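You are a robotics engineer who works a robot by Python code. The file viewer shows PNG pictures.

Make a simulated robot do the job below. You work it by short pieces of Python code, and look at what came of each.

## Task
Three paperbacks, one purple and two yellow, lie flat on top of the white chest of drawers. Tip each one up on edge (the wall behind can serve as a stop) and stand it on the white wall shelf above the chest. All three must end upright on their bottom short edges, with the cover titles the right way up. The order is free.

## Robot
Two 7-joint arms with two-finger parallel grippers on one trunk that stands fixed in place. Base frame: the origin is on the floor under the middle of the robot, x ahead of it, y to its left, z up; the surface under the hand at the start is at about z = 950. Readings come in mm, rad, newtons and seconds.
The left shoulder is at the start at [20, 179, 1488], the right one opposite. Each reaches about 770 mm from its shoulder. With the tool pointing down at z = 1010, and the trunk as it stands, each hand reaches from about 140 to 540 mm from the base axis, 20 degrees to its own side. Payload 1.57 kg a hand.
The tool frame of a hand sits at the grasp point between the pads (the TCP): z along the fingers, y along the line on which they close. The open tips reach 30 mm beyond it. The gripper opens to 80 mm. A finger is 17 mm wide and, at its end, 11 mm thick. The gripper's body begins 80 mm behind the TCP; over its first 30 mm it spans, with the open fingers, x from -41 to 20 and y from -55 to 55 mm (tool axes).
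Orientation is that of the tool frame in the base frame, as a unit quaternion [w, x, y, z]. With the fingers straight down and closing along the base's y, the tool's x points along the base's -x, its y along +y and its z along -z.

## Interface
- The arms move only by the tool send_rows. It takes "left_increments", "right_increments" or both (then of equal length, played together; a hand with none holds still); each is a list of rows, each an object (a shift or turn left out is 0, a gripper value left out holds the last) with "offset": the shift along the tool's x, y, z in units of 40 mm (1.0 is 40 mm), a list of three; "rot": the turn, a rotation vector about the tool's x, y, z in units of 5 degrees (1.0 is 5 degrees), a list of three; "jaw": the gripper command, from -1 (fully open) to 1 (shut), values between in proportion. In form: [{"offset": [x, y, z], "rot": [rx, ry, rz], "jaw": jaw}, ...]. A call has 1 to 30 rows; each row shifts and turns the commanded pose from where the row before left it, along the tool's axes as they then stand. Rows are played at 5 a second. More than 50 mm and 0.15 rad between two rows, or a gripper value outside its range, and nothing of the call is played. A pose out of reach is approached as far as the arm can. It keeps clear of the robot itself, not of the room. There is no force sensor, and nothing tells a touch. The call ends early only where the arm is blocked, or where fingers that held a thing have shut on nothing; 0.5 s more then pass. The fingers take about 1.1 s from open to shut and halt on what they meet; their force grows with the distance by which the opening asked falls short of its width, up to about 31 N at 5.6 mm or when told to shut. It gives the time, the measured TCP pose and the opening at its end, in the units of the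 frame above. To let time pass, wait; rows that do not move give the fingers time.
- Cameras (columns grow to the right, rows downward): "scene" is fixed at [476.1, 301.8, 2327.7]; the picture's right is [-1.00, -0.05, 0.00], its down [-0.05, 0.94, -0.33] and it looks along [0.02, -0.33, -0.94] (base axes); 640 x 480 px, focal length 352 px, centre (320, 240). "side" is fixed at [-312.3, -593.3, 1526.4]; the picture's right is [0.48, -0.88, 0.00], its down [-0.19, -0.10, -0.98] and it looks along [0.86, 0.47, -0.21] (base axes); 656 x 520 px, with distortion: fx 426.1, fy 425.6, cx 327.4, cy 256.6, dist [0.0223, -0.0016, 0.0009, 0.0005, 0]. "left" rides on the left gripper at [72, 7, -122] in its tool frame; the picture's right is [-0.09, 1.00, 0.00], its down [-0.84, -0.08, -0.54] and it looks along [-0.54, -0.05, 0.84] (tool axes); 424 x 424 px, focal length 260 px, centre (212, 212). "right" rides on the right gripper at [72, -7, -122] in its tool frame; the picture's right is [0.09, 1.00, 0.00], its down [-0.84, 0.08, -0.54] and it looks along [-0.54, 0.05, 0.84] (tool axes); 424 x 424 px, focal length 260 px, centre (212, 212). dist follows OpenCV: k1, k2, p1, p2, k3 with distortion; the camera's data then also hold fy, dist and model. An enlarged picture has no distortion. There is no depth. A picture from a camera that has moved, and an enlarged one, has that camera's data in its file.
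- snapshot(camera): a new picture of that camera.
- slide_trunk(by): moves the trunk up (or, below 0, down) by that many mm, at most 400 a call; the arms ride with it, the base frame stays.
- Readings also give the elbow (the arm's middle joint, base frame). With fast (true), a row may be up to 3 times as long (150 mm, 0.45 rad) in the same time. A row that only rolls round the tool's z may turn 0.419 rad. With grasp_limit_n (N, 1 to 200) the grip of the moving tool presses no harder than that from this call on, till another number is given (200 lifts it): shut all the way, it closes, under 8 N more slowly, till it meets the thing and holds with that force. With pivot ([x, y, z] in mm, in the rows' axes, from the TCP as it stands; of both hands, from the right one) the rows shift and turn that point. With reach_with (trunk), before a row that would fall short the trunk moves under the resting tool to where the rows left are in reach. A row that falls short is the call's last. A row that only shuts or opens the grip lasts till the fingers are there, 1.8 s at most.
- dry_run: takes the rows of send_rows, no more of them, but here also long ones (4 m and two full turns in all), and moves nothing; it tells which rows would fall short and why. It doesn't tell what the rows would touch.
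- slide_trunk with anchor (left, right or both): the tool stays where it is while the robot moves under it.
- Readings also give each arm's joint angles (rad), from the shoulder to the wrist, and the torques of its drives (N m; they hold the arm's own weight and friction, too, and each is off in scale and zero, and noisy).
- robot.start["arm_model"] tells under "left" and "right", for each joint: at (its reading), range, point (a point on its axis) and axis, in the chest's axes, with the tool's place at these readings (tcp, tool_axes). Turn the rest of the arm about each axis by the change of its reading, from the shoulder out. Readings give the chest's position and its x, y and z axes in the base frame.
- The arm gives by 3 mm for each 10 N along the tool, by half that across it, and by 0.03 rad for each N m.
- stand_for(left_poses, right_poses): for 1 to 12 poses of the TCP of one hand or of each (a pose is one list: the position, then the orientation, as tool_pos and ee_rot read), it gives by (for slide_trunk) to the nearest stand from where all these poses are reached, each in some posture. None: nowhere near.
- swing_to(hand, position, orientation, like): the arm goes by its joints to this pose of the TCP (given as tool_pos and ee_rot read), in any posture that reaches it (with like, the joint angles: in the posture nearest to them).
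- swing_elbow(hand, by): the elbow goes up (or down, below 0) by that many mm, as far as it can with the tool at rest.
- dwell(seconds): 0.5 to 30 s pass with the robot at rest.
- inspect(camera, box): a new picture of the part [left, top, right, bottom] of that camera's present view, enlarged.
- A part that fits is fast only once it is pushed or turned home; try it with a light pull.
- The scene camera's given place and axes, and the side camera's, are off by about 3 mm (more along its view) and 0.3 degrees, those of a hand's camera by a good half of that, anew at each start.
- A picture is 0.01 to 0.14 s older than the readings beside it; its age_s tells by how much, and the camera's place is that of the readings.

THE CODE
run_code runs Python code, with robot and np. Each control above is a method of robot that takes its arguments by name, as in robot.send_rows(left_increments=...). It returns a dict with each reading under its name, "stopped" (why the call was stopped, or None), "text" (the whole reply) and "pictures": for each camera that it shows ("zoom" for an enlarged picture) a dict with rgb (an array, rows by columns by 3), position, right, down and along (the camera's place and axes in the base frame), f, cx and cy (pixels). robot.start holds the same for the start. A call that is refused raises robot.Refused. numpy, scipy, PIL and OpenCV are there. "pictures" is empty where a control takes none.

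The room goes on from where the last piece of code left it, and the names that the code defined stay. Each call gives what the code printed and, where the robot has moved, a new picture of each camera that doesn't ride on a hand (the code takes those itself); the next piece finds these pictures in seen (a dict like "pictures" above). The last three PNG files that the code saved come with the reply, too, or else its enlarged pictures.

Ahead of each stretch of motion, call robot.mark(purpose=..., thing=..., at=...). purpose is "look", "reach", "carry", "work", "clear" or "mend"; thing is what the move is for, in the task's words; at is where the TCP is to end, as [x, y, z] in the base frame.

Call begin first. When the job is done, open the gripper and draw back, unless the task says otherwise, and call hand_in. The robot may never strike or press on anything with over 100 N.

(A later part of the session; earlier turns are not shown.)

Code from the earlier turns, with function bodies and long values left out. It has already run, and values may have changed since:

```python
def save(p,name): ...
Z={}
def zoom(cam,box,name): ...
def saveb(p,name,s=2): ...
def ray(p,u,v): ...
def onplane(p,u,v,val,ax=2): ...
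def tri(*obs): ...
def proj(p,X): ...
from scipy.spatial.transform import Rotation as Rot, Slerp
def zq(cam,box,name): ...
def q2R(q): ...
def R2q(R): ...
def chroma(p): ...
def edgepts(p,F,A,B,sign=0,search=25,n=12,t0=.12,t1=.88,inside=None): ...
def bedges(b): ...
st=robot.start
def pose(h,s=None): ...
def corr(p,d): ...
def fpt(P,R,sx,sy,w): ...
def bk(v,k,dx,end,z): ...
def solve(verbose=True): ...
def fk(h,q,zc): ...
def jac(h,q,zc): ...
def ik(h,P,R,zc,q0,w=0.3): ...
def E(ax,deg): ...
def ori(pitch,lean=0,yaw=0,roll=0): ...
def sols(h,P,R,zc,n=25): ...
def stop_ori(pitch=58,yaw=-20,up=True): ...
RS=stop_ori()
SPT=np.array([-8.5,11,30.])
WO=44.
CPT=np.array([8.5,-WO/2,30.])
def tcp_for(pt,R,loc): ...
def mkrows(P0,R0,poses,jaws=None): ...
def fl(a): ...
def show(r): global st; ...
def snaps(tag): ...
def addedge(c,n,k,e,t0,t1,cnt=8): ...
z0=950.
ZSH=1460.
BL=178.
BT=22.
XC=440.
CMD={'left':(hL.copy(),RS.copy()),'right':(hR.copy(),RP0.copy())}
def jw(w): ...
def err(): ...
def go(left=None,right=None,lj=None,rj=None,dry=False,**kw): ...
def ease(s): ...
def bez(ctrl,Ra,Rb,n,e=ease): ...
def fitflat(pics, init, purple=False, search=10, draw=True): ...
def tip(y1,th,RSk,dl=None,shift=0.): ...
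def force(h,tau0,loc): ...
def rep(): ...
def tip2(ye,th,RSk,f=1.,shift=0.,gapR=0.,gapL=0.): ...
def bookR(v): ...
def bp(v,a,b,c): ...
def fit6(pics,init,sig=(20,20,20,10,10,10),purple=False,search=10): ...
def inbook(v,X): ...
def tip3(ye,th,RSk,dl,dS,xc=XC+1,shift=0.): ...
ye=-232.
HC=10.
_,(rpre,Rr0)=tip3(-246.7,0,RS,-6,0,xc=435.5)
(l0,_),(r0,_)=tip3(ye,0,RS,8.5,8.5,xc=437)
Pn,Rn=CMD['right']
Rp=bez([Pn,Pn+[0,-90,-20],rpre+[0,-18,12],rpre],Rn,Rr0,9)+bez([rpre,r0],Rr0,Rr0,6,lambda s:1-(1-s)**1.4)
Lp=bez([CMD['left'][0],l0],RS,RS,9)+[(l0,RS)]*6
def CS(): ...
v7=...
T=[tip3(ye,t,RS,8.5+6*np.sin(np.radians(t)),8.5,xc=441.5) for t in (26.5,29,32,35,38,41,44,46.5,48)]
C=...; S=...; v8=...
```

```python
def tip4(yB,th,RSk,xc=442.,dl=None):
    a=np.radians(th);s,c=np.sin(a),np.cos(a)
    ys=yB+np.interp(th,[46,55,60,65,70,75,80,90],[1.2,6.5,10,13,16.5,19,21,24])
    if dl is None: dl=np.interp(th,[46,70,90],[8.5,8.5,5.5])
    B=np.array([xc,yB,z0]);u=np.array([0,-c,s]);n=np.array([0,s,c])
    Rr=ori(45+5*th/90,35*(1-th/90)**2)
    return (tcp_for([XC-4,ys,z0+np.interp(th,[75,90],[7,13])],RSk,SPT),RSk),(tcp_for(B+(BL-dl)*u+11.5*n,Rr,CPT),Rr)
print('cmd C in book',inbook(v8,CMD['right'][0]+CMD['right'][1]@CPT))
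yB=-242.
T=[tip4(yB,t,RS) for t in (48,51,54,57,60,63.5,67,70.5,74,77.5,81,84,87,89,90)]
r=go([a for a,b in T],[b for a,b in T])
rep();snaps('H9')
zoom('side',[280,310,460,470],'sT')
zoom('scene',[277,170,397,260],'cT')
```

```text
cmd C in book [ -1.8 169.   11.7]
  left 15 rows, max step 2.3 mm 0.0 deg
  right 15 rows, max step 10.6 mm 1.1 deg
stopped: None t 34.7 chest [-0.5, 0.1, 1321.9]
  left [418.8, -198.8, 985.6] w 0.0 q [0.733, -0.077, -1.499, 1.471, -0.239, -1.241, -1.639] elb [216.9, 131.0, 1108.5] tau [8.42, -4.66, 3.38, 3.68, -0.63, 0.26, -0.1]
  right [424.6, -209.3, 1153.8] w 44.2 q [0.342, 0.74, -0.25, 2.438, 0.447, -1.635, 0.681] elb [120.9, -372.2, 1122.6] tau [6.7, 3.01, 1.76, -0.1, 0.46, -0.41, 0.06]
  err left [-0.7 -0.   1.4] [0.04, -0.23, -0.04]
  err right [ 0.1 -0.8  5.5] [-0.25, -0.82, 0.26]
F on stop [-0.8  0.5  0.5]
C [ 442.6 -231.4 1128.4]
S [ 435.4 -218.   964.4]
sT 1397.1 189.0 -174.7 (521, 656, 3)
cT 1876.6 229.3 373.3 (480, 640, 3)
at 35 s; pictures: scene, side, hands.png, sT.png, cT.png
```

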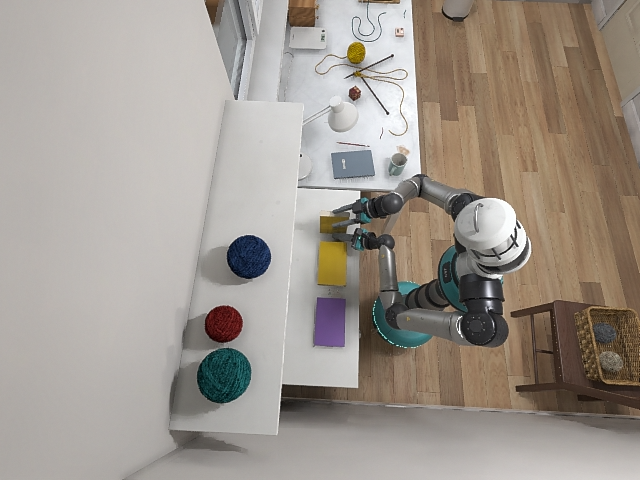

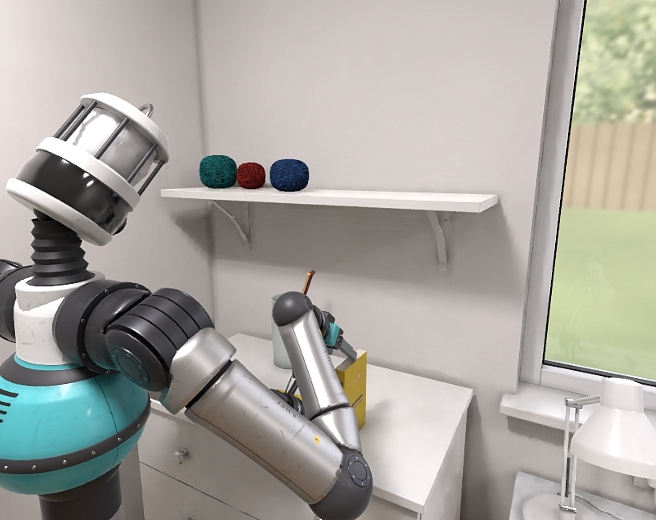

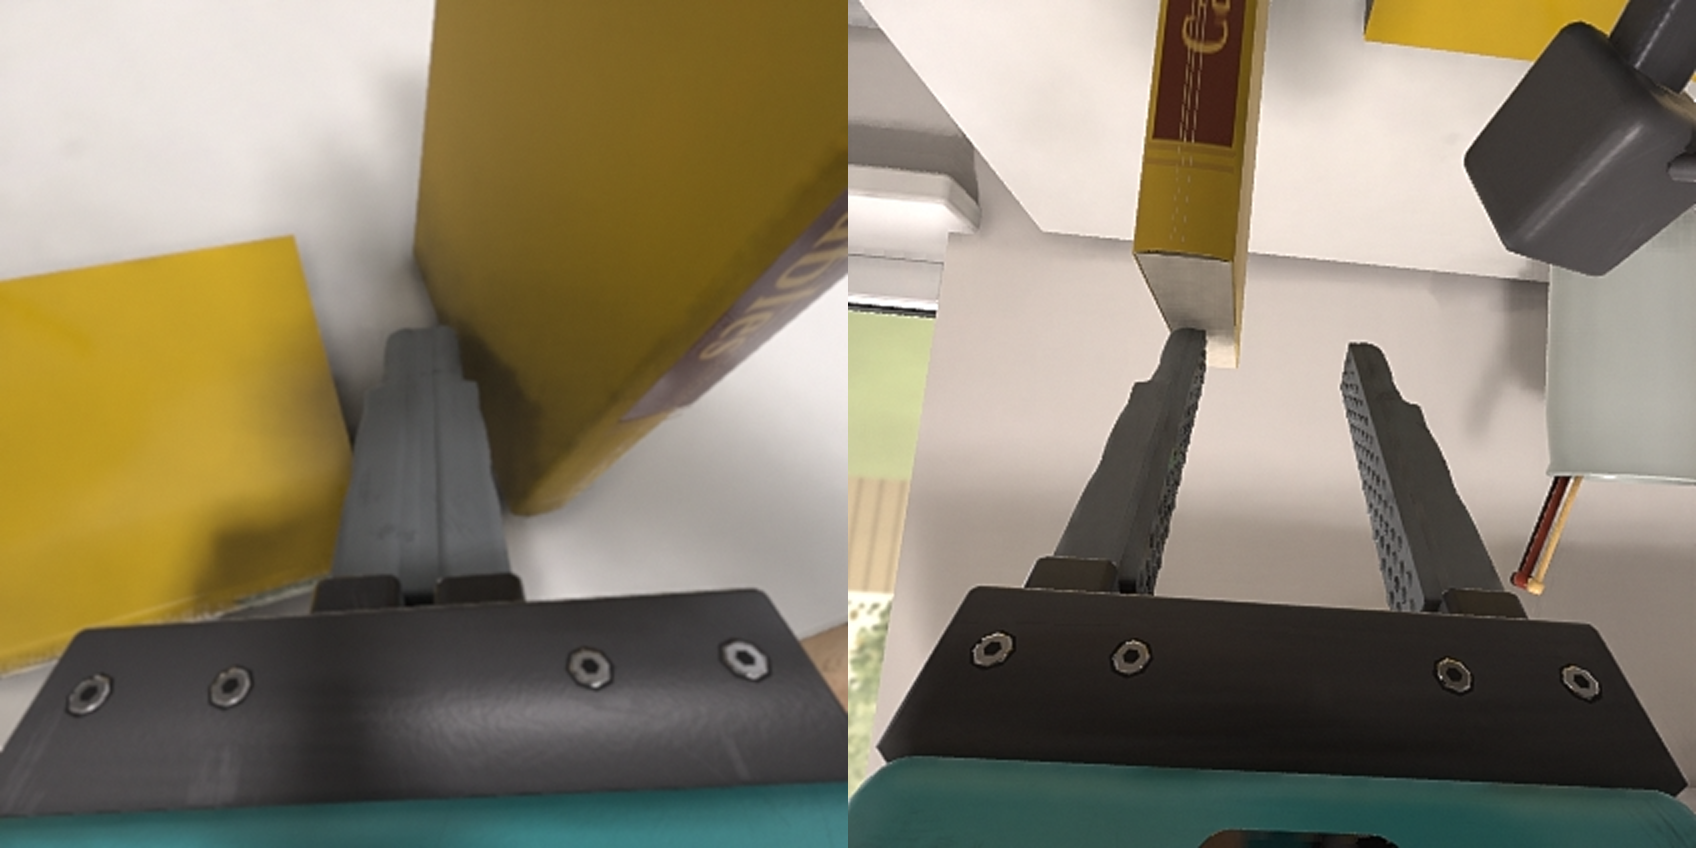

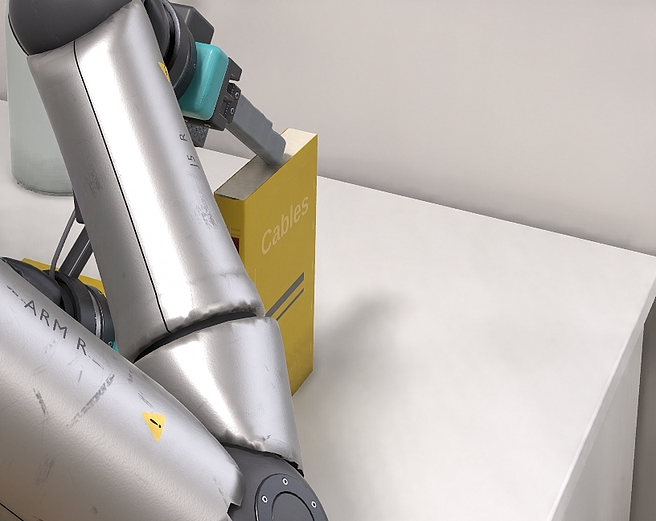

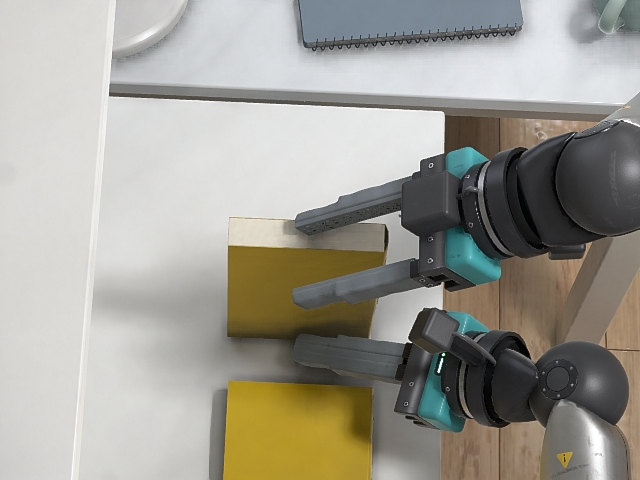

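```python
v9=fit6([('l',Z['lH9'],[('fore',.05,.4)]),('r',Z['rH9'],[('fore',.3,.9),('fspine',.75,.97)]),('c',Z['cT'],[('fore',.1,.9),('top',.1,.9),('bot',.65,.95)]),('s',Z['sT'],[('ffore',.1,.9),('ftop',.1,.9)])],[443,-242,950,90,0,0])
C,S=CS();print('C in book',inbook(v9,C),'centre',bp(v9,0,89,11),'axes',np.round(bookR(v9)*1000))
RG=ori(55)
def regrip(xc,yc,yaw=0.):
    Pn,Rn=CMD['right'];Rg=E('z',yaw)@RG
    G=np.array([xc,yc,z0+140])+E('z',yaw)@[-8,0,0]
    up=Pn+[0,0,13.5];over=np.array([up[0]+1,yc,up[2]+1])
    Rm=Rn@Rot.from_rotvec(Rot.from_matrix(Rn.T@Rg).as_rotvec()*.3).as_matrix()
    ps=[(Pn+[0,0,4],Rn),(Pn+[0,0,9],Rn),(up+[0,(yc-up[1])*.12,1],Rn),(up*.45+over*.55+[0,0,2],Rn),(up*.07+over*.93,Rm),(over-[0,0,5],Rm)]
    return ps+bez([over-[0,0,5],G],Rm,Rg,5,lambda s:1-(1-s)**1.5),G,Rg
def to_next_stop(ys,RSn):
    Pn,Rn=CMD['left'];H=tcp_for([XC-4,ys+4,z0+50],RSn,SPT)
    a=Pn+[-2,4,10];b=Pn+[-5,14,27]
    return [(a,Rn),(b,Rn)]+bez([b,b+[0,50,22],H+[0,-40,8],H],Rn,RSn,7,lambda s:1-(1-s)**1.4),H
Lp,HLm=to_next_stop(-1.1,RS)
cen=bp(v9,0,89,11);Rp,G,Rg=regrip(cen[0],cen[1])
go(Lp,[CMD['right']]*2+Rp,dry=True)
```

```text
B [ 442.4 -244.8  951.2] theta,roll,yaw [89.99, 0.07, -0.08] med res 0.2
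C in book [  0.2 177.1  13.4] centre [ 442.4 -233.8 1040.2] axes [[1000.   -0.    3.]
 [  -3.   -0. 1000.]
 [  -0. 1000.    0.]]
  left 13 rows, max step 41.7 mm 0.0 deg
  right 13 rows, max step 19.5 mm 1.5 deg
DRY: every row is in reach
at 35 s; pictures: scene, side
```

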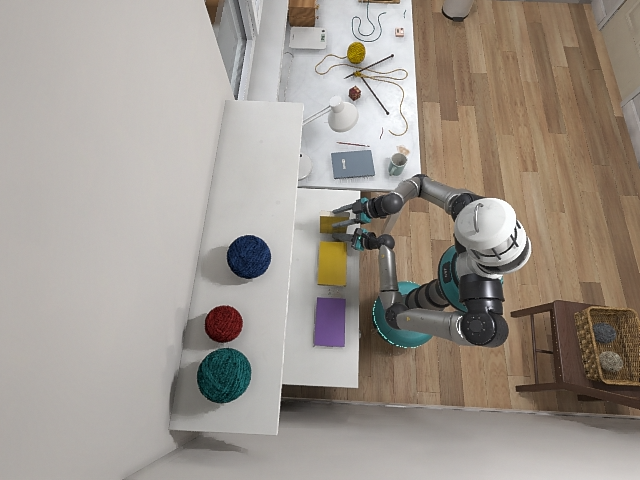

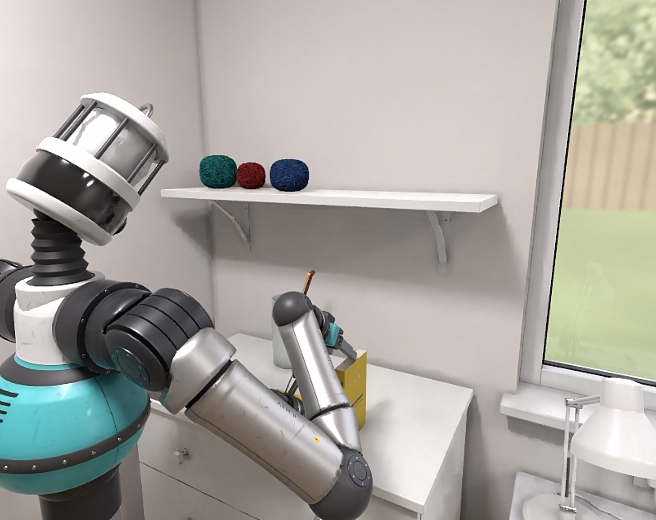

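```python
robot.mark(purpose='reach',thing='right yellow paperback',at=fl(G))
Rall=[CMD['right']]*2+Rp+[Rp[-1]]
r=go(Lp,Rall,rj=[None]*(len(Rall)-1)+[1])
snaps('H10')
zoom('side',[280,310,460,470],'sT')
```

```text
left 14 rows, max step 41.7 mm 0.0 deg
  right 14 rows, max step 19.5 mm 1.5 deg
stopped: None t 38.3 chest [-0.0, -0.1, 1321.9]
  left [418.2, 22.7, 1021.9] w 0.0 q [0.731, 0.7, -1.398, 2.171, -0.108, -1.157, -1.695] elb [184.8, 344.8, 1144.5] tau [7.38, 1.46, 3.94, 2.99, -0.69, 0.28, -0.02]
  right [434.8, -233.6, 1092.1] w 22.1 q [0.042, 0.749, -0.166, 2.34, 0.297, -1.265, 0.628] elb [55.8, -372.4, 1104.2] tau [8.88, 3.95, 5.75, 2.46, -0.37, 0.28, -0.09]
  err left [-1.3  0.6  0.7] [0.1, -0.07, 0.1]
  err right [0.4 0.2 2.1] [0.1, 0.08, 0.05]
sT 1397.1 189.0 -174.7 (521, 656, 3)
at 38 s; pictures: scene, side, hands.png, sT.png
```

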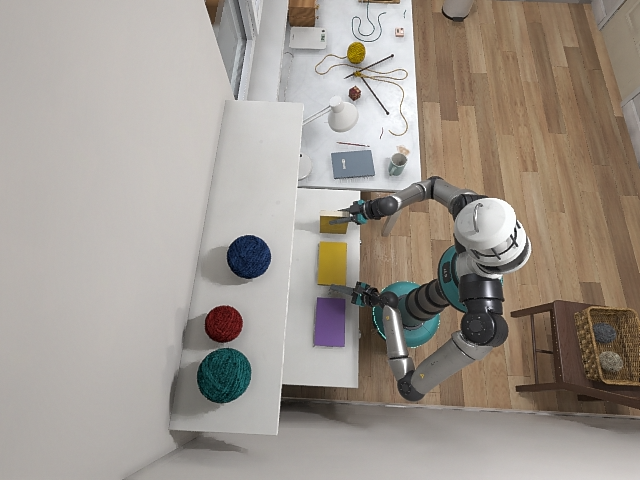

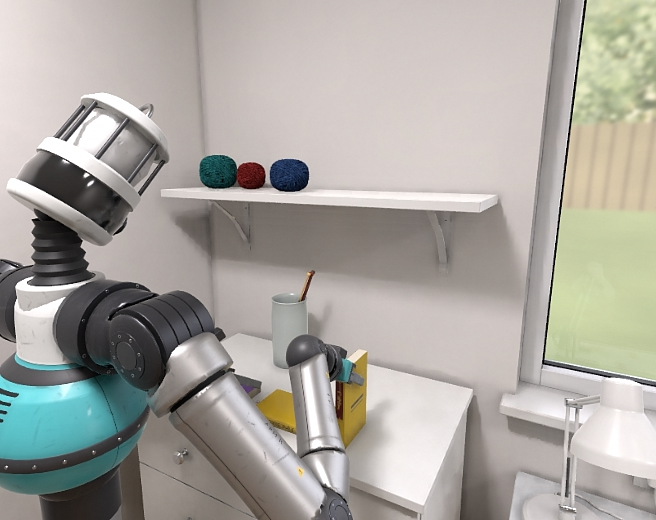

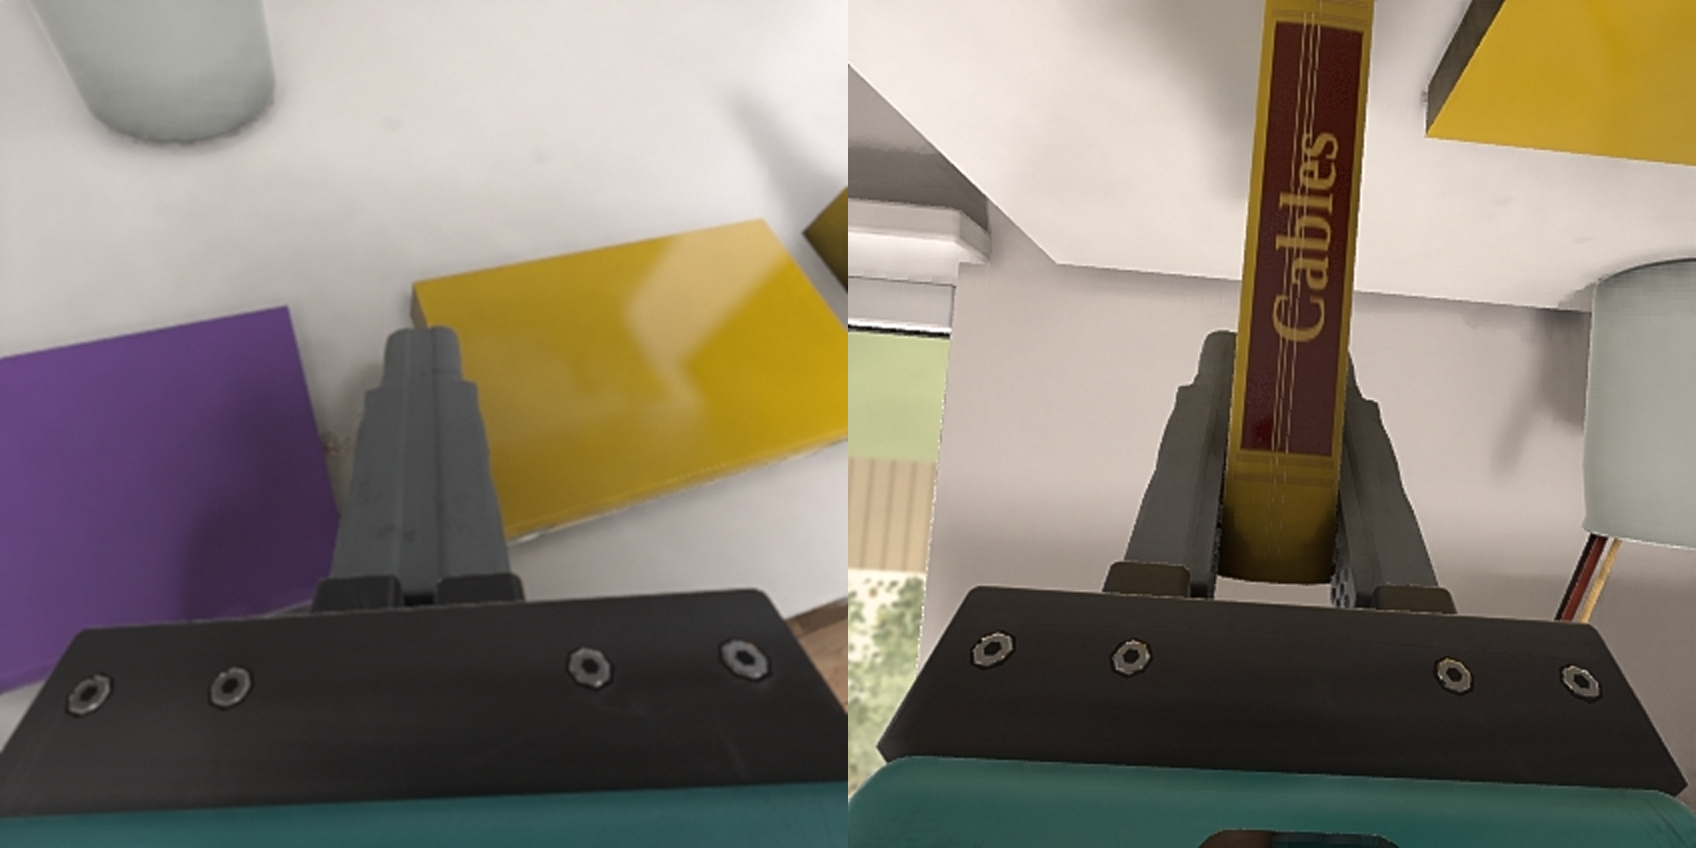

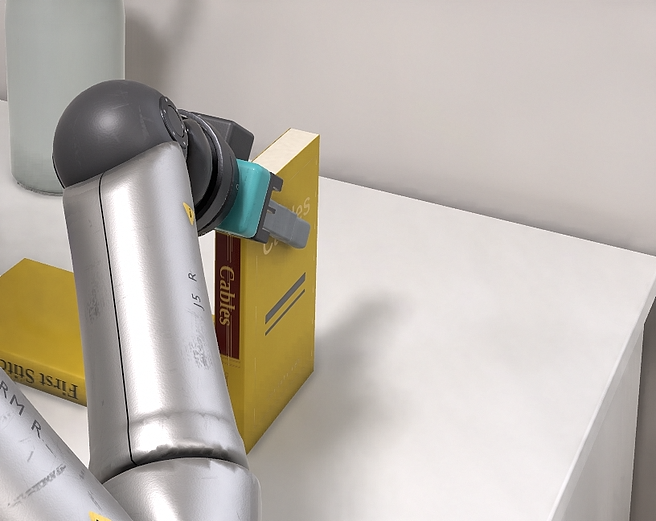

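```python
from scipy.interpolate import PchipInterpolator
def via(pts,Ra,Rb,steps,rspan=(0,1)):
    pts=np.array(pts,float);d=np.r_[0,np.cumsum(np.linalg.norm(np.diff(pts,axis=0),axis=1))]
    f=PchipInterpolator(d,pts);s=np.linspace(0,d[-1],2000)
    v=np.sqrt(np.interp(s,d,np.array(steps,float)**2));t=np.r_[0,np.cumsum(np.linalg.norm(np.diff(f(s),axis=0),axis=1)/v[1:])]
    n=int(np.ceil(t[-1]));ss=np.interp(np.arange(1,n+1)/n*t[-1],t,s);rv=Rot.from_matrix(Ra.T@Rb).as_rotvec()
    return [(f(a),Ra@Rot.from_rotvec(rv*ease(np.clip((a/d[-1]-rspan[0])/(rspan[1]-rspan[0]),0,1))).as_matrix()) for a in ss]
def trunk(by):
    r=robot.slide_trunk(by=by);show(r)
    for h in CMD: CMD[h]=(CMD[h][0]+[0,0,by],CMD[h][1])
    err()
XP=640.
def carry_path(yp,hg):
    P,R=CMD['right'];zt=ZSH+hg;dy=yp-P[1]
    return via([P,[452,P[1]+.35*dy,P[2]+110],[461,P[1]+.8*dy,zt-25],[472,P[1]+.89*dy,zt+22],[510,P[1]+.96*dy,zt+40],[600,yp,zt+30],[XP,yp,zt+8]],R,RG,[8,44,36,28,32,32,6])
HG=st['right_tool_pos'][2]-z0;YP=-290.
robot.mark(purpose='carry',thing='right yellow paperback to the wall shelf',at=[XP,YP,ZSH+HG])
trunk(160)
Rp=carry_path(YP,HG)
print('min clearance to shelf edge',min(np.hypot(max(0,496-p[0]),max(0,p[2]-ZSH-HG)) for p,_ in Rp if p[0]<560))
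r=go(right=Rp)
zoom('side',[330,80,510,223],'sT')
zoom('scene',[210,90,330,180],'cT')
```

```text
stopped: None t 40.8 chest [-0.4, 0.3, 1481.4]
  left [417.1, 23.1, 1181.6] w 0.0 q [0.723, 0.698, -1.391, 2.169, -0.108, -1.154, -1.702] elb [186.2, 344.5, 1303.8] tau [7.72, 1.74, 4.03, 3.39, -0.6, 0.17, -0.1]
  right [435.0, -235.9, 1250.2] w 22.0 q [0.04, 0.744, -0.164, 2.337, 0.297, -1.262, 0.621] elb [57.9, -372.4, 1263.3] tau [11.16, 4.44, 6.48, 3.51, -0.47, 0.51, -0.07]
  err left [-2.4  1.   0.4] [0.15, -0.07, 0.26]
  err right [ 0.6 -2.1  0.2] [0.1, 0.08, 0.05]
min clearance to shelf edge 32.01410185402756
  right 19 rows, max step 40.6 mm 0.0 deg
stopped: None t 45.1 chest [-0.5, 0.4, 1481.0]
  left [417.6, 23.0, 1182.1] w 0.0 q [0.721, 0.698, -1.386, 2.171, -0.106, -1.155, -1.705] elb [186.2, 344.5, 1303.8] tau [7.34, 1.93, 3.8, 3.02, -0.69, 0.3, -0.05]
  right [638.0, -290.3, 1611.9] w 22.0 q [1.759, 0.553, -0.771, 0.946, 0.878, -1.431, 0.175] elb [268.9, -315.3, 1547.7] tau [22.93, -0.34, 5.41, 2.29, -0.13, 0.71, -0.06]
  err left [-1.9  0.9  0.9] [-0.01, -0.12, 0.04]
  err right [-2.  -0.3  1.8] [-0.05, 0.13, 0.1]
sT 1554.6 -8.2 643.4 (521, 656, 3)
cT 1876.6 586.7 800.0 (480, 640, 3)
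at 45 s; pictures: scene, side, sT.png, cT.png
```

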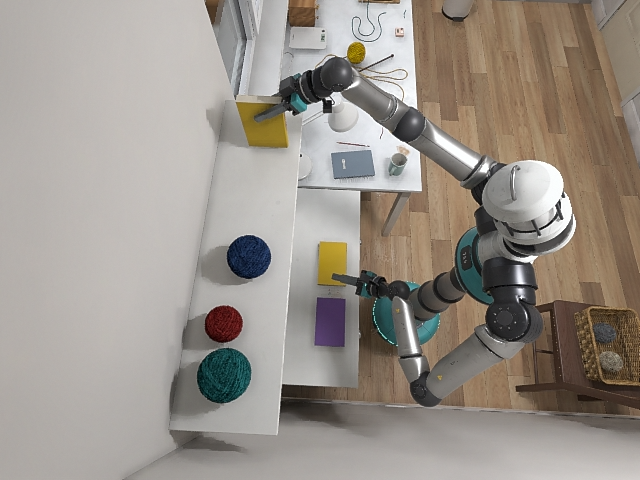

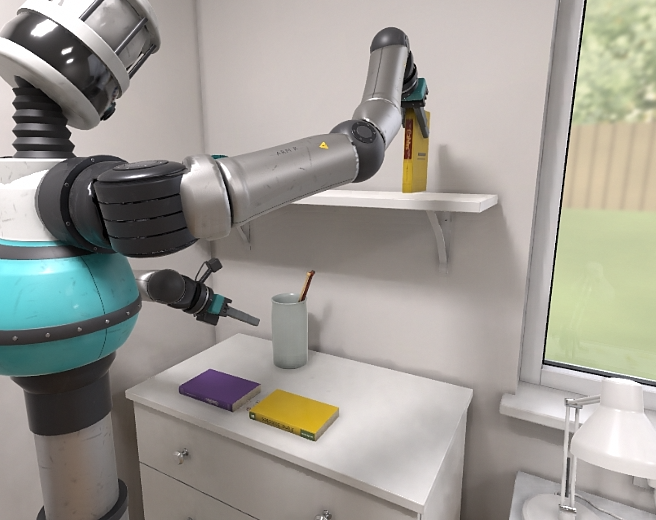

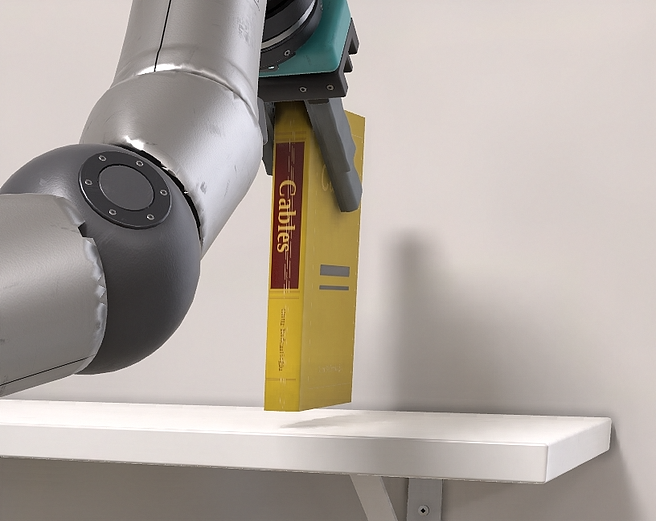

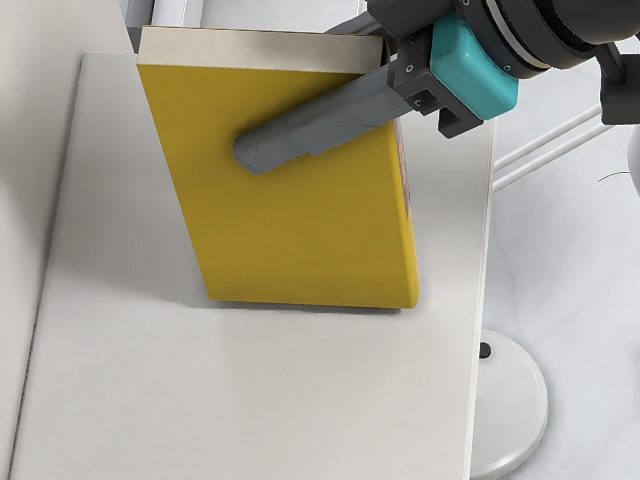

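```python
vs=fit6([('c',Z['cT'],[('fore',.1,.9),('top',.4,.9),('bot',.1,.95)]),('s',Z['sT'],[('ffore',.1,.6),('fbot',.1,.9)])],[646,-301,1470,90,0,0])
gap=vs[2]-ZSH;print('gap',gap)
tauR0=np.array(st['right_joint torques'])
if 7<gap<13 and abs(vs[3]-90)<1:
    P,R=CMD['right'];d=min(gap,10)+1.5
    r=go(right=[(P-[0,0,d*s],R) for s in (.35,.68,.9,1)])
    print('F',force('right',tauR0,np.zeros(3)))
    zoom('side',[370,140,480,227],'sT2')
```

```text
B [ 646.9 -301.9 1470.5] theta,roll,yaw [89.73, -0.75, -0.69] med res 0.07
gap 10.493262297949059
  right 4 rows, max step 4.0 mm 0.0 deg
stopped: None t 46.0 chest [-0.8, 0.5, 1481.0]
  left [417.4, 23.2, 1182.2] w 0.0 q [0.721, 0.7, -1.386, 2.171, -0.106, -1.155, -1.705] elb [186.2, 344.5, 1303.8] tau [7.32, 1.54, 3.83, 2.96, -0.72, 0.26, -0.03]
  right [638.7, -290.1, 1602.1] w 22.0 q [1.726, 0.567, -0.766, 0.977, 0.878, -1.422, 0.187] elb [268.1, -319.3, 1540.9] tau [20.59, -1.04, 3.86, 1.11, -0.13, 0.48, -0.07]
  err left [-2.1  1.1  1. ] [-0.01, -0.12, 0.04]
  err right [-1.3 -0.1  3.5] [-0.05, 0.13, 0.1]
F [-3.7  0.   3.8]
sT2 2551.3 -254.6 698.0 (521, 656, 3)
at 46 s; pictures: scene, side, e.png, sT2.png
```

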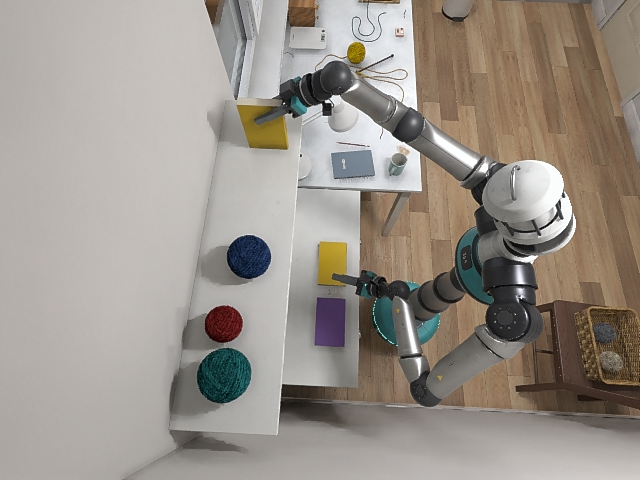

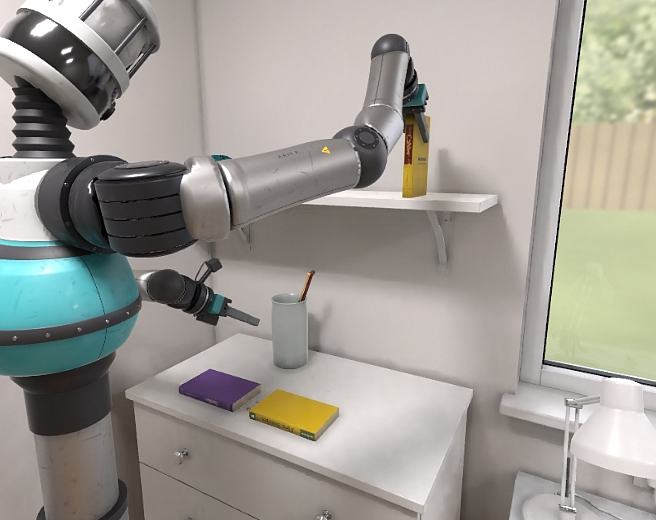

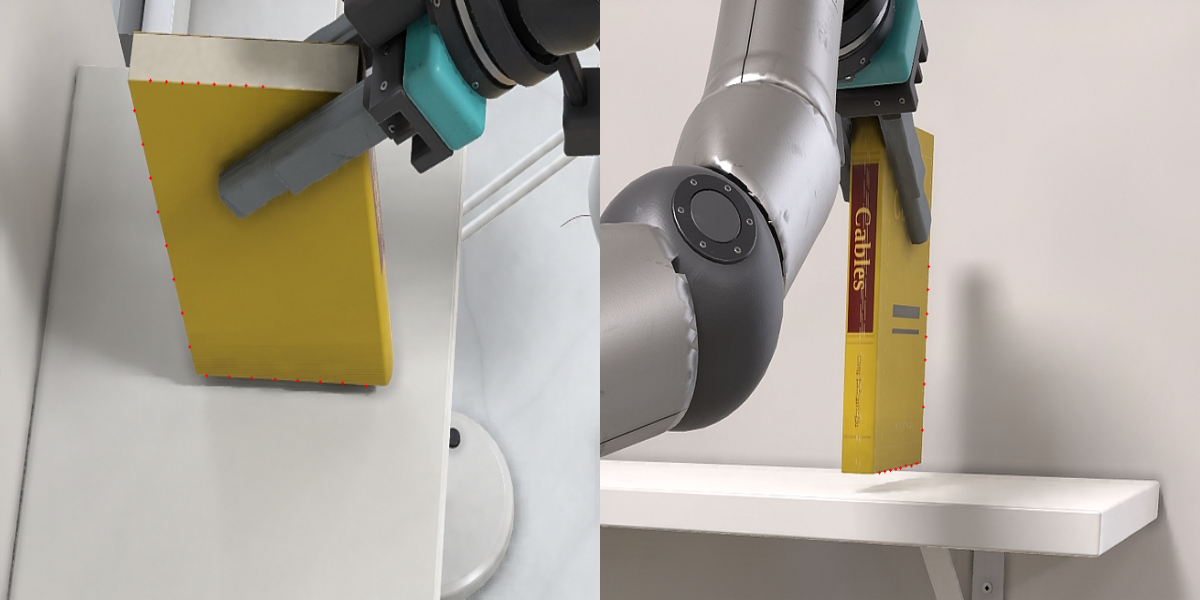

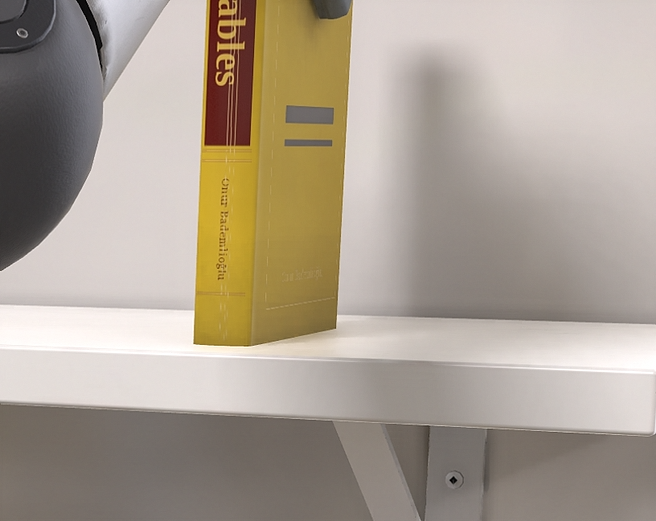

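```python
def release_and_go(target,Rt,thing):
    P,R=CMD['right']
    path=via([P,P+[-45,0,8],P+[-105,0,8],[470,P[1]+.06*(target[1]-P[1]),P[2]-45],[442,P[1]+.5*(target[1]-P[1]),(P[2]+target[2])/2-20],target+[2,-.05*(target[1]-P[1]),45],target],R,Rt,[10,26,36,44,46,40,12],rspan=(.3,.97))
    return [(P,R)]*3+path
yeM=-3.
_,(rpre,Rr0)=tip3(-1.1,0,RS,-7,0,xc=441)
HRm=rpre+[0,-3,36]
Rp=release_and_go(HRm+[0,0,160],Rr0,'')
robot.mark(purpose='clear',thing='right yellow paperback',at=fl(HRm+[0,0,160]))
r=go(right=Rp,rj=[jw(WO)])
if r and not r['stopped']:
    robot.mark(purpose='reach',thing='middle yellow paperback',at=fl(HRm))
    trunk(-160)
snaps('H11')
```

```text
right 20 rows, max step 43.1 mm 6.0 deg
stopped: None t 51.1 chest [-0.6, 0.6, 1481.9]
  left [417.6, 23.1, 1182.1] w 0.0 q [0.719, 0.698, -1.386, 2.169, -0.108, -1.154, -1.705] elb [186.2, 344.5, 1303.8] tau [7.22, 1.47, 3.72, 3.02, -0.71, 0.27, -0.03]
  right [424.4, -185.5, 1189.6] w 43.9 q [0.182, 1.141, -0.611, 2.133, 0.627, -0.572, 1.239] elb [67.0, -438.1, 1351.1] tau [9.99, 5.4, 7.75, 2.25, -0.04, 0.34, -0.05]
  err left [-1.9  1.   0.9] [-0.01, -0.12, 0.04]
  err right [-1.4  1.2 -1.3] [0.06, 0.02, -0.09]
stopped: None t 53.6 chest [-0.2, -1.1, 1321.0]
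  left [417.8, 23.3, 1022.1] w 0.0 q [0.724, 0.702, -1.389, 2.171, -0.106, -1.155, -1.703] elb [183.6, 348.5, 1144.1] tau [7.0, 0.9, 3.75, 2.85, -0.78, 0.35, -0.01]
  right [425.6, -186.3, 1030.4] w 43.9 q [0.202, 1.154, -0.635, 2.136, 0.62, -0.567, 1.258] elb [70.5, -439.4, 1197.5] tau [8.51, 4.81, 7.3, 1.76, -0.23, 0.45, -0.14]
  err left [-1.7  1.2  0.9] [-0.01, -0.12, 0.04]
  err right [-0.2  0.4 -0.5] [0.06, 0.02, -0.09]
at 54 s; pictures: scene, side, hands.png
```

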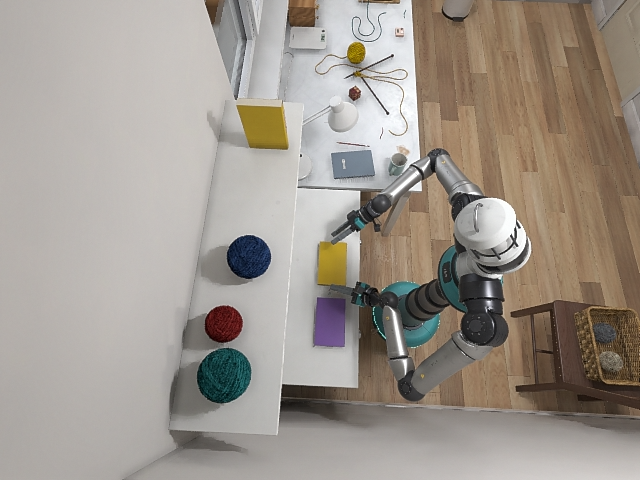

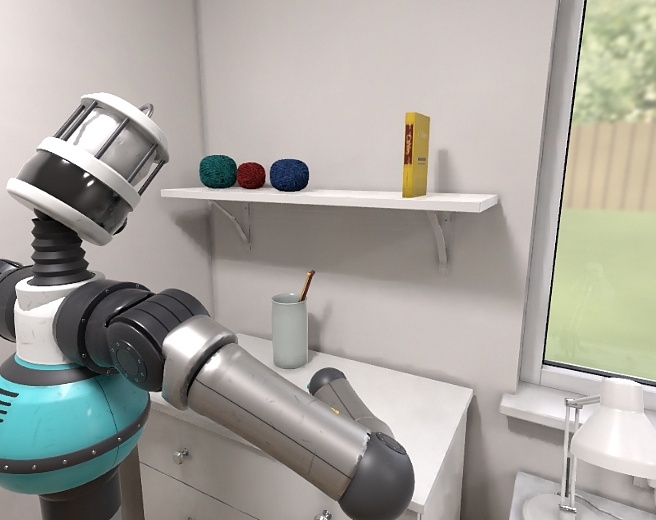

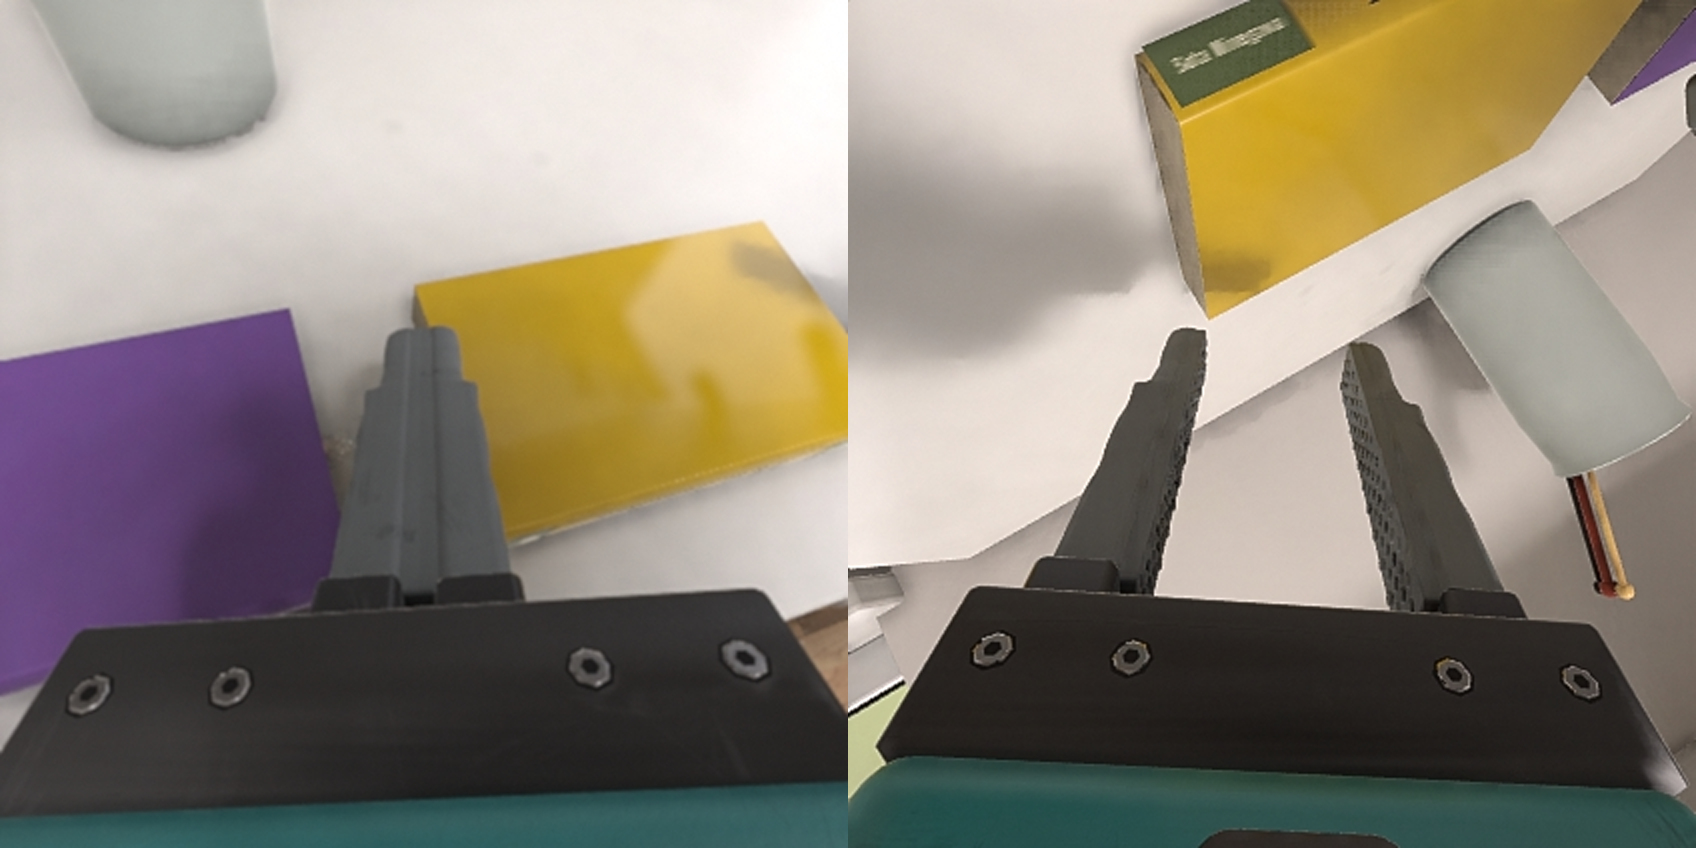

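```python
vM=fitflat([('l',Z['lH11'],[('fore',.1,.9),('bot',.8,.95),('top',.6,.95)]),('r',Z['rH11'],[('top',.1,.9)])],[495,-1.1,0],draw=False)
tauL0=np.array(st['left_joint torques'])
ANG1=(1,3,6,9,12,15,18,21,24,27,30,33,36,39,42,45,47,48)
def press_and_lift(y1,ye,RSk,xc=441.,shift=0.):
    (lpre,_),(rpre,Rr0)=tip3(y1,0,RSk,-6,-2.5,xc=xc);(l0,_),(r0,_)=tip3(ye,0,RSk,8.5,8.5,xc=xc)
    PL_,RL_=CMD['left'];PR_,RR_=CMD['right']
    Lp=bez([PL_,lpre+[0,2,4],lpre],RL_,RSk,5)+bez([lpre,l0],RSk,RSk,4,lambda s:1-(1-s)**1.4)
    Rp=bez([PR_,rpre+[0,-4,2],rpre],RR_,Rr0,5)+bez([rpre,r0],Rr0,Rr0,4,lambda s:1-(1-s)**1.4)
    T=[tip3(ye,t,RSk,8.5+6*np.sin(np.radians(t)),8.5,xc=xc,shift=shift) for t in ANG1]
    return Lp+[a for a,b in T],Rp+[b for a,b in T]
ANG2=(48,51,54,57,60,63.5,67,70.5,74,77.5,81,84,87,89,90)
Lp,Rp=press_and_lift(-1.1,yeM,RS)
T=[tip4(yeM-10,t,RS) for t in (62,76,90)]
go(Lp+[a for a,b in T],Rp+[b for a,b in T],dry=True)
if abs(vM[1]+1.1)<1.5:
    robot.mark(purpose='work',thing='tip the middle yellow paperback up on edge',at=fl(T[-1][1][0]))
    r=go(Lp,Rp)
    rep();snaps('H12')
    try:
        v8=fit6([('l',Z['lH12'],[('fore',.05,.6),('bot',.65,.95)]),('r',Z['rH12'],[('fore',.1,.9),('top',.1,.9)])],[442,yeM-9.6,950,46,0,0],sig=(1,20,20,10,10,10))
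        C,S=CS();print('C in book',inbook(v8,C),'S in book',inbook(v8,S),'A',bp(v8,0,0,BT))
    except Exception as ex: print(ex)
```

```text
fit x1,y1,yaw [494.51, -0.09, 0.07] bottom mid [439.5  -0.2 972. ] top mid [ 439.7 -178.2  972. ] med res 0.24
  left 30 rows, max step 13.1 mm 0.0 deg
  right 30 rows, max step 48.4 mm 4.3 deg
DRY: every row is in reach
  left 27 rows, max step 13.1 mm 0.0 deg
  right 27 rows, max step 13.3 mm 2.2 deg
stopped: None t 59.3 chest [-1.2, 0.3, 1320.8]
  left [420.2, 17.5, 979.3] w 0.0 q [0.653, 0.634, -1.417, 2.03, -0.229, -1.105, -1.653] elb [175.1, 328.4, 1123.1] tau [6.17, -7.03, 1.36, 6.6, 0.1, 3.33, -0.06]
  right [423.4, -109.2, 1113.9] w 45.4 q [0.625, 0.7, -0.827, 2.375, 0.295, -1.627, 1.136] elb [173.5, -351.0, 1140.6] tau [6.73, -1.77, -0.95, 1.61, 2.19, 1.24, 0.15]
  err left [0.7 9.8 1.1] [1.0, -0.47, 1.56]
  err right [-1.1 -5.1  5.4] [-1.04, -1.03, -1.05]
F on stop [ 1.2 13.7  2.4]
C [ 440.  -129.  1085.3]
S [437.4  -0.9 957.9]
B [441.4 -11.9 950.3] theta,roll,yaw [45.79, -1.41, -1.63] med res 0.26
C in book [  2.2 178.4  10.2] S in book [-3.9 -2.2 13.2] A [441.3   3.8 965.6]
at 59 s; pictures: scene, side, hands.png, e.png
```

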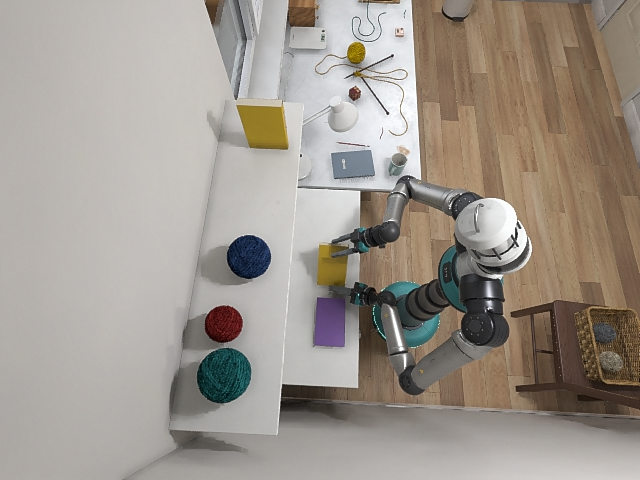

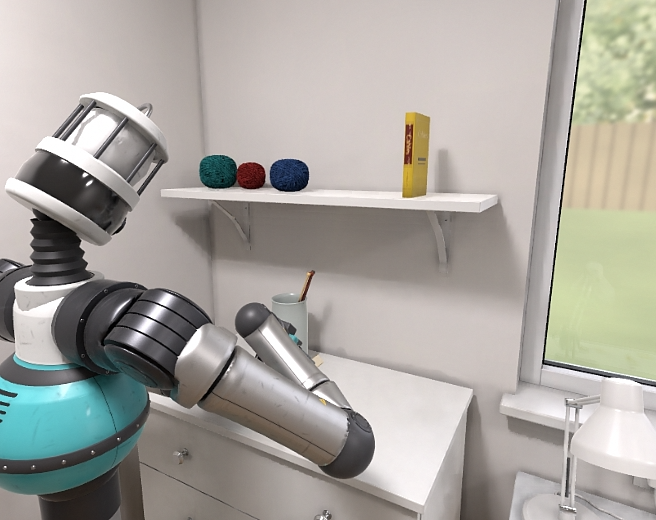

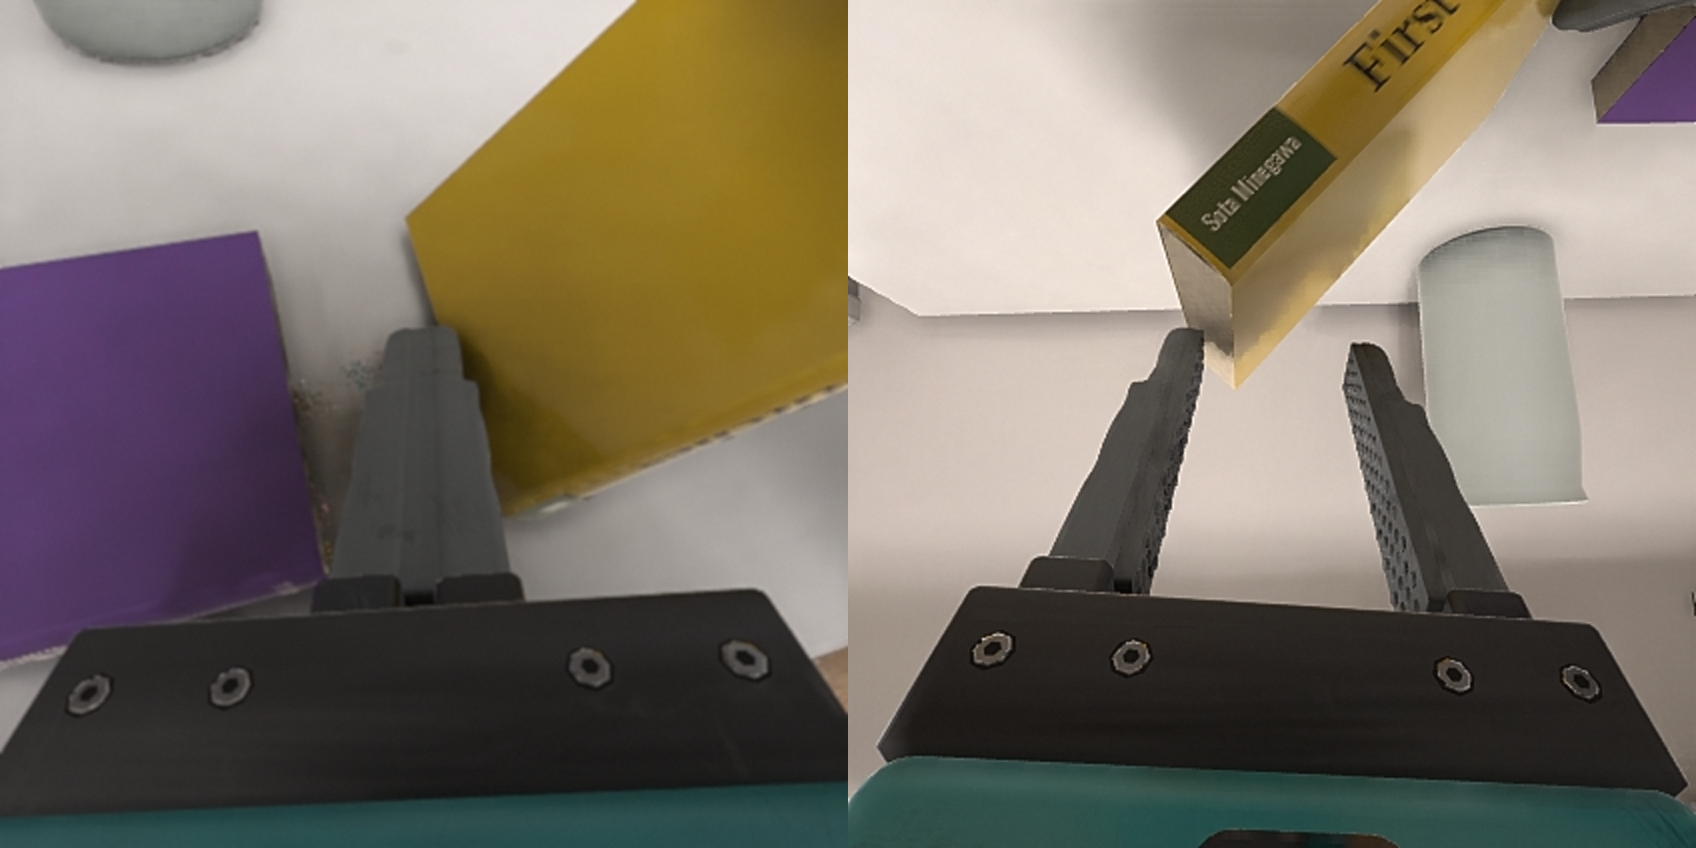

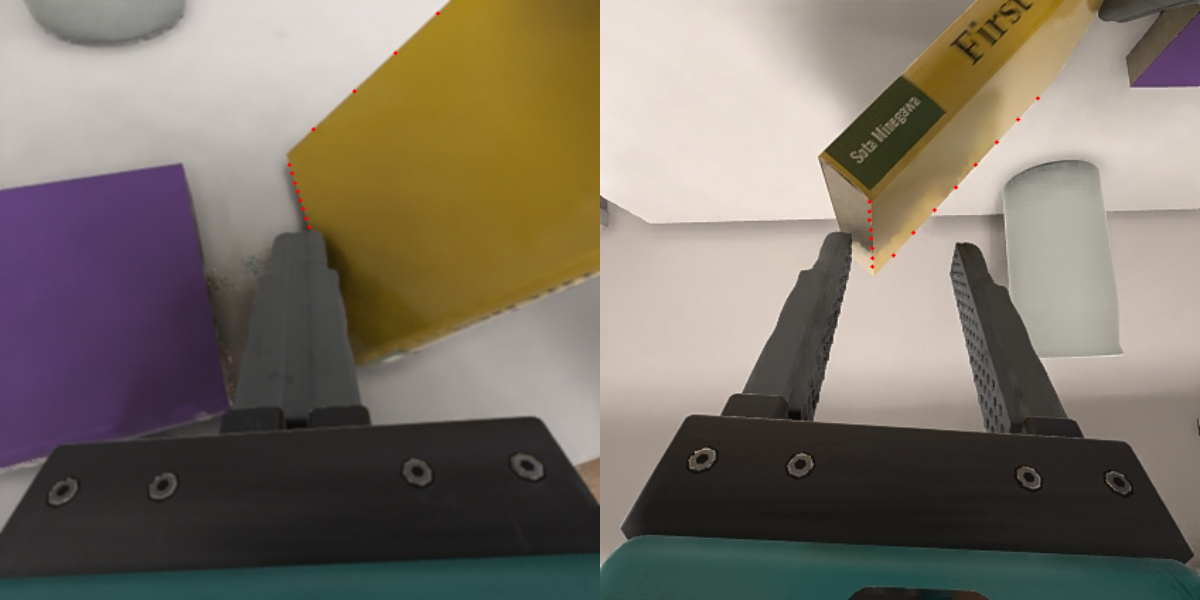

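```python
T=[tip4(-13.,t,RS,xc=441.5) for t in ANG2]
r=go([a for a,b in T],[b for a,b in T])
rep();snaps('H13')
zoom('side',[220,290,380,420],'sT')
zoom('scene',[277,230,397,320],'cT')
try:
    v9=fit6([('l',Z['lH13'],[('fore',.05,.4),('bot',.7,.95)]),('r',Z['rH13'],[('fore',.3,.9),('fspine',.62,.75)]),('c',Z['cT'],[('fore',.1,.9),('top',.1,.9)])],[442,-15,950,90,0,0],sig=(3,20,.3,10,10,10))
    C,S=CS();print('C in book',inbook(v9,C),'centre',bp(v9,0,89,11),'axes',np.round(bookR(v9)*1000))
except Exception as ex: print(ex)
```

```text
left 15 rows, max step 2.4 mm 0.0 deg
  right 15 rows, max step 10.6 mm 1.1 deg
stopped: None t 62.7 chest [-0.0, -0.7, 1319.8]
  left [417.3, 30.9, 986.0] w 0.0 q [0.661, 0.707, -1.41, 2.079, -0.199, -1.052, -1.653] elb [168.3, 348.6, 1134.1] tau [7.52, 1.68, 3.93, 3.16, -0.61, 0.28, -0.05]
  right [422.9, 23.6, 1152.3] w 44.2 q [0.901, 0.188, -1.096, 2.152, 0.106, -1.991, 1.147] elb [255.7, -206.9, 1149.9] tau [8.76, -0.55, 2.25, -0.04, 1.04, -0.24, 0.11]
  err left [-2.2  0.7  1.8] [0.1, -0.07, 0.1]
  err right [-1.1  3.1  4. ] [-0.16, -0.82, -0.2]
F on stop [ 1.5 -1.  -0.8]
C [ 440.7    1.4 1126.8]
S [433.9  11.7 964.8]
sT 1713.7 438.0 -134.2 (521, 656, 3)
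cT 1876.6 229.3 53.3 (480, 640, 3)
B [440.2 -10.8 950. ] theta,roll,yaw [88.98, 2.05, -0.93] med res 0.37
C in book [ -0.2 176.5  15.3] centre [ 440.7   -1.4 1039.2] axes [[ 999.   -0.   52.]
 [ -52.  -18.  998.]
 [  -1. 1000.   18.]]
at 63 s; pictures: scene, side, sT.png, cT.png, e.png
```

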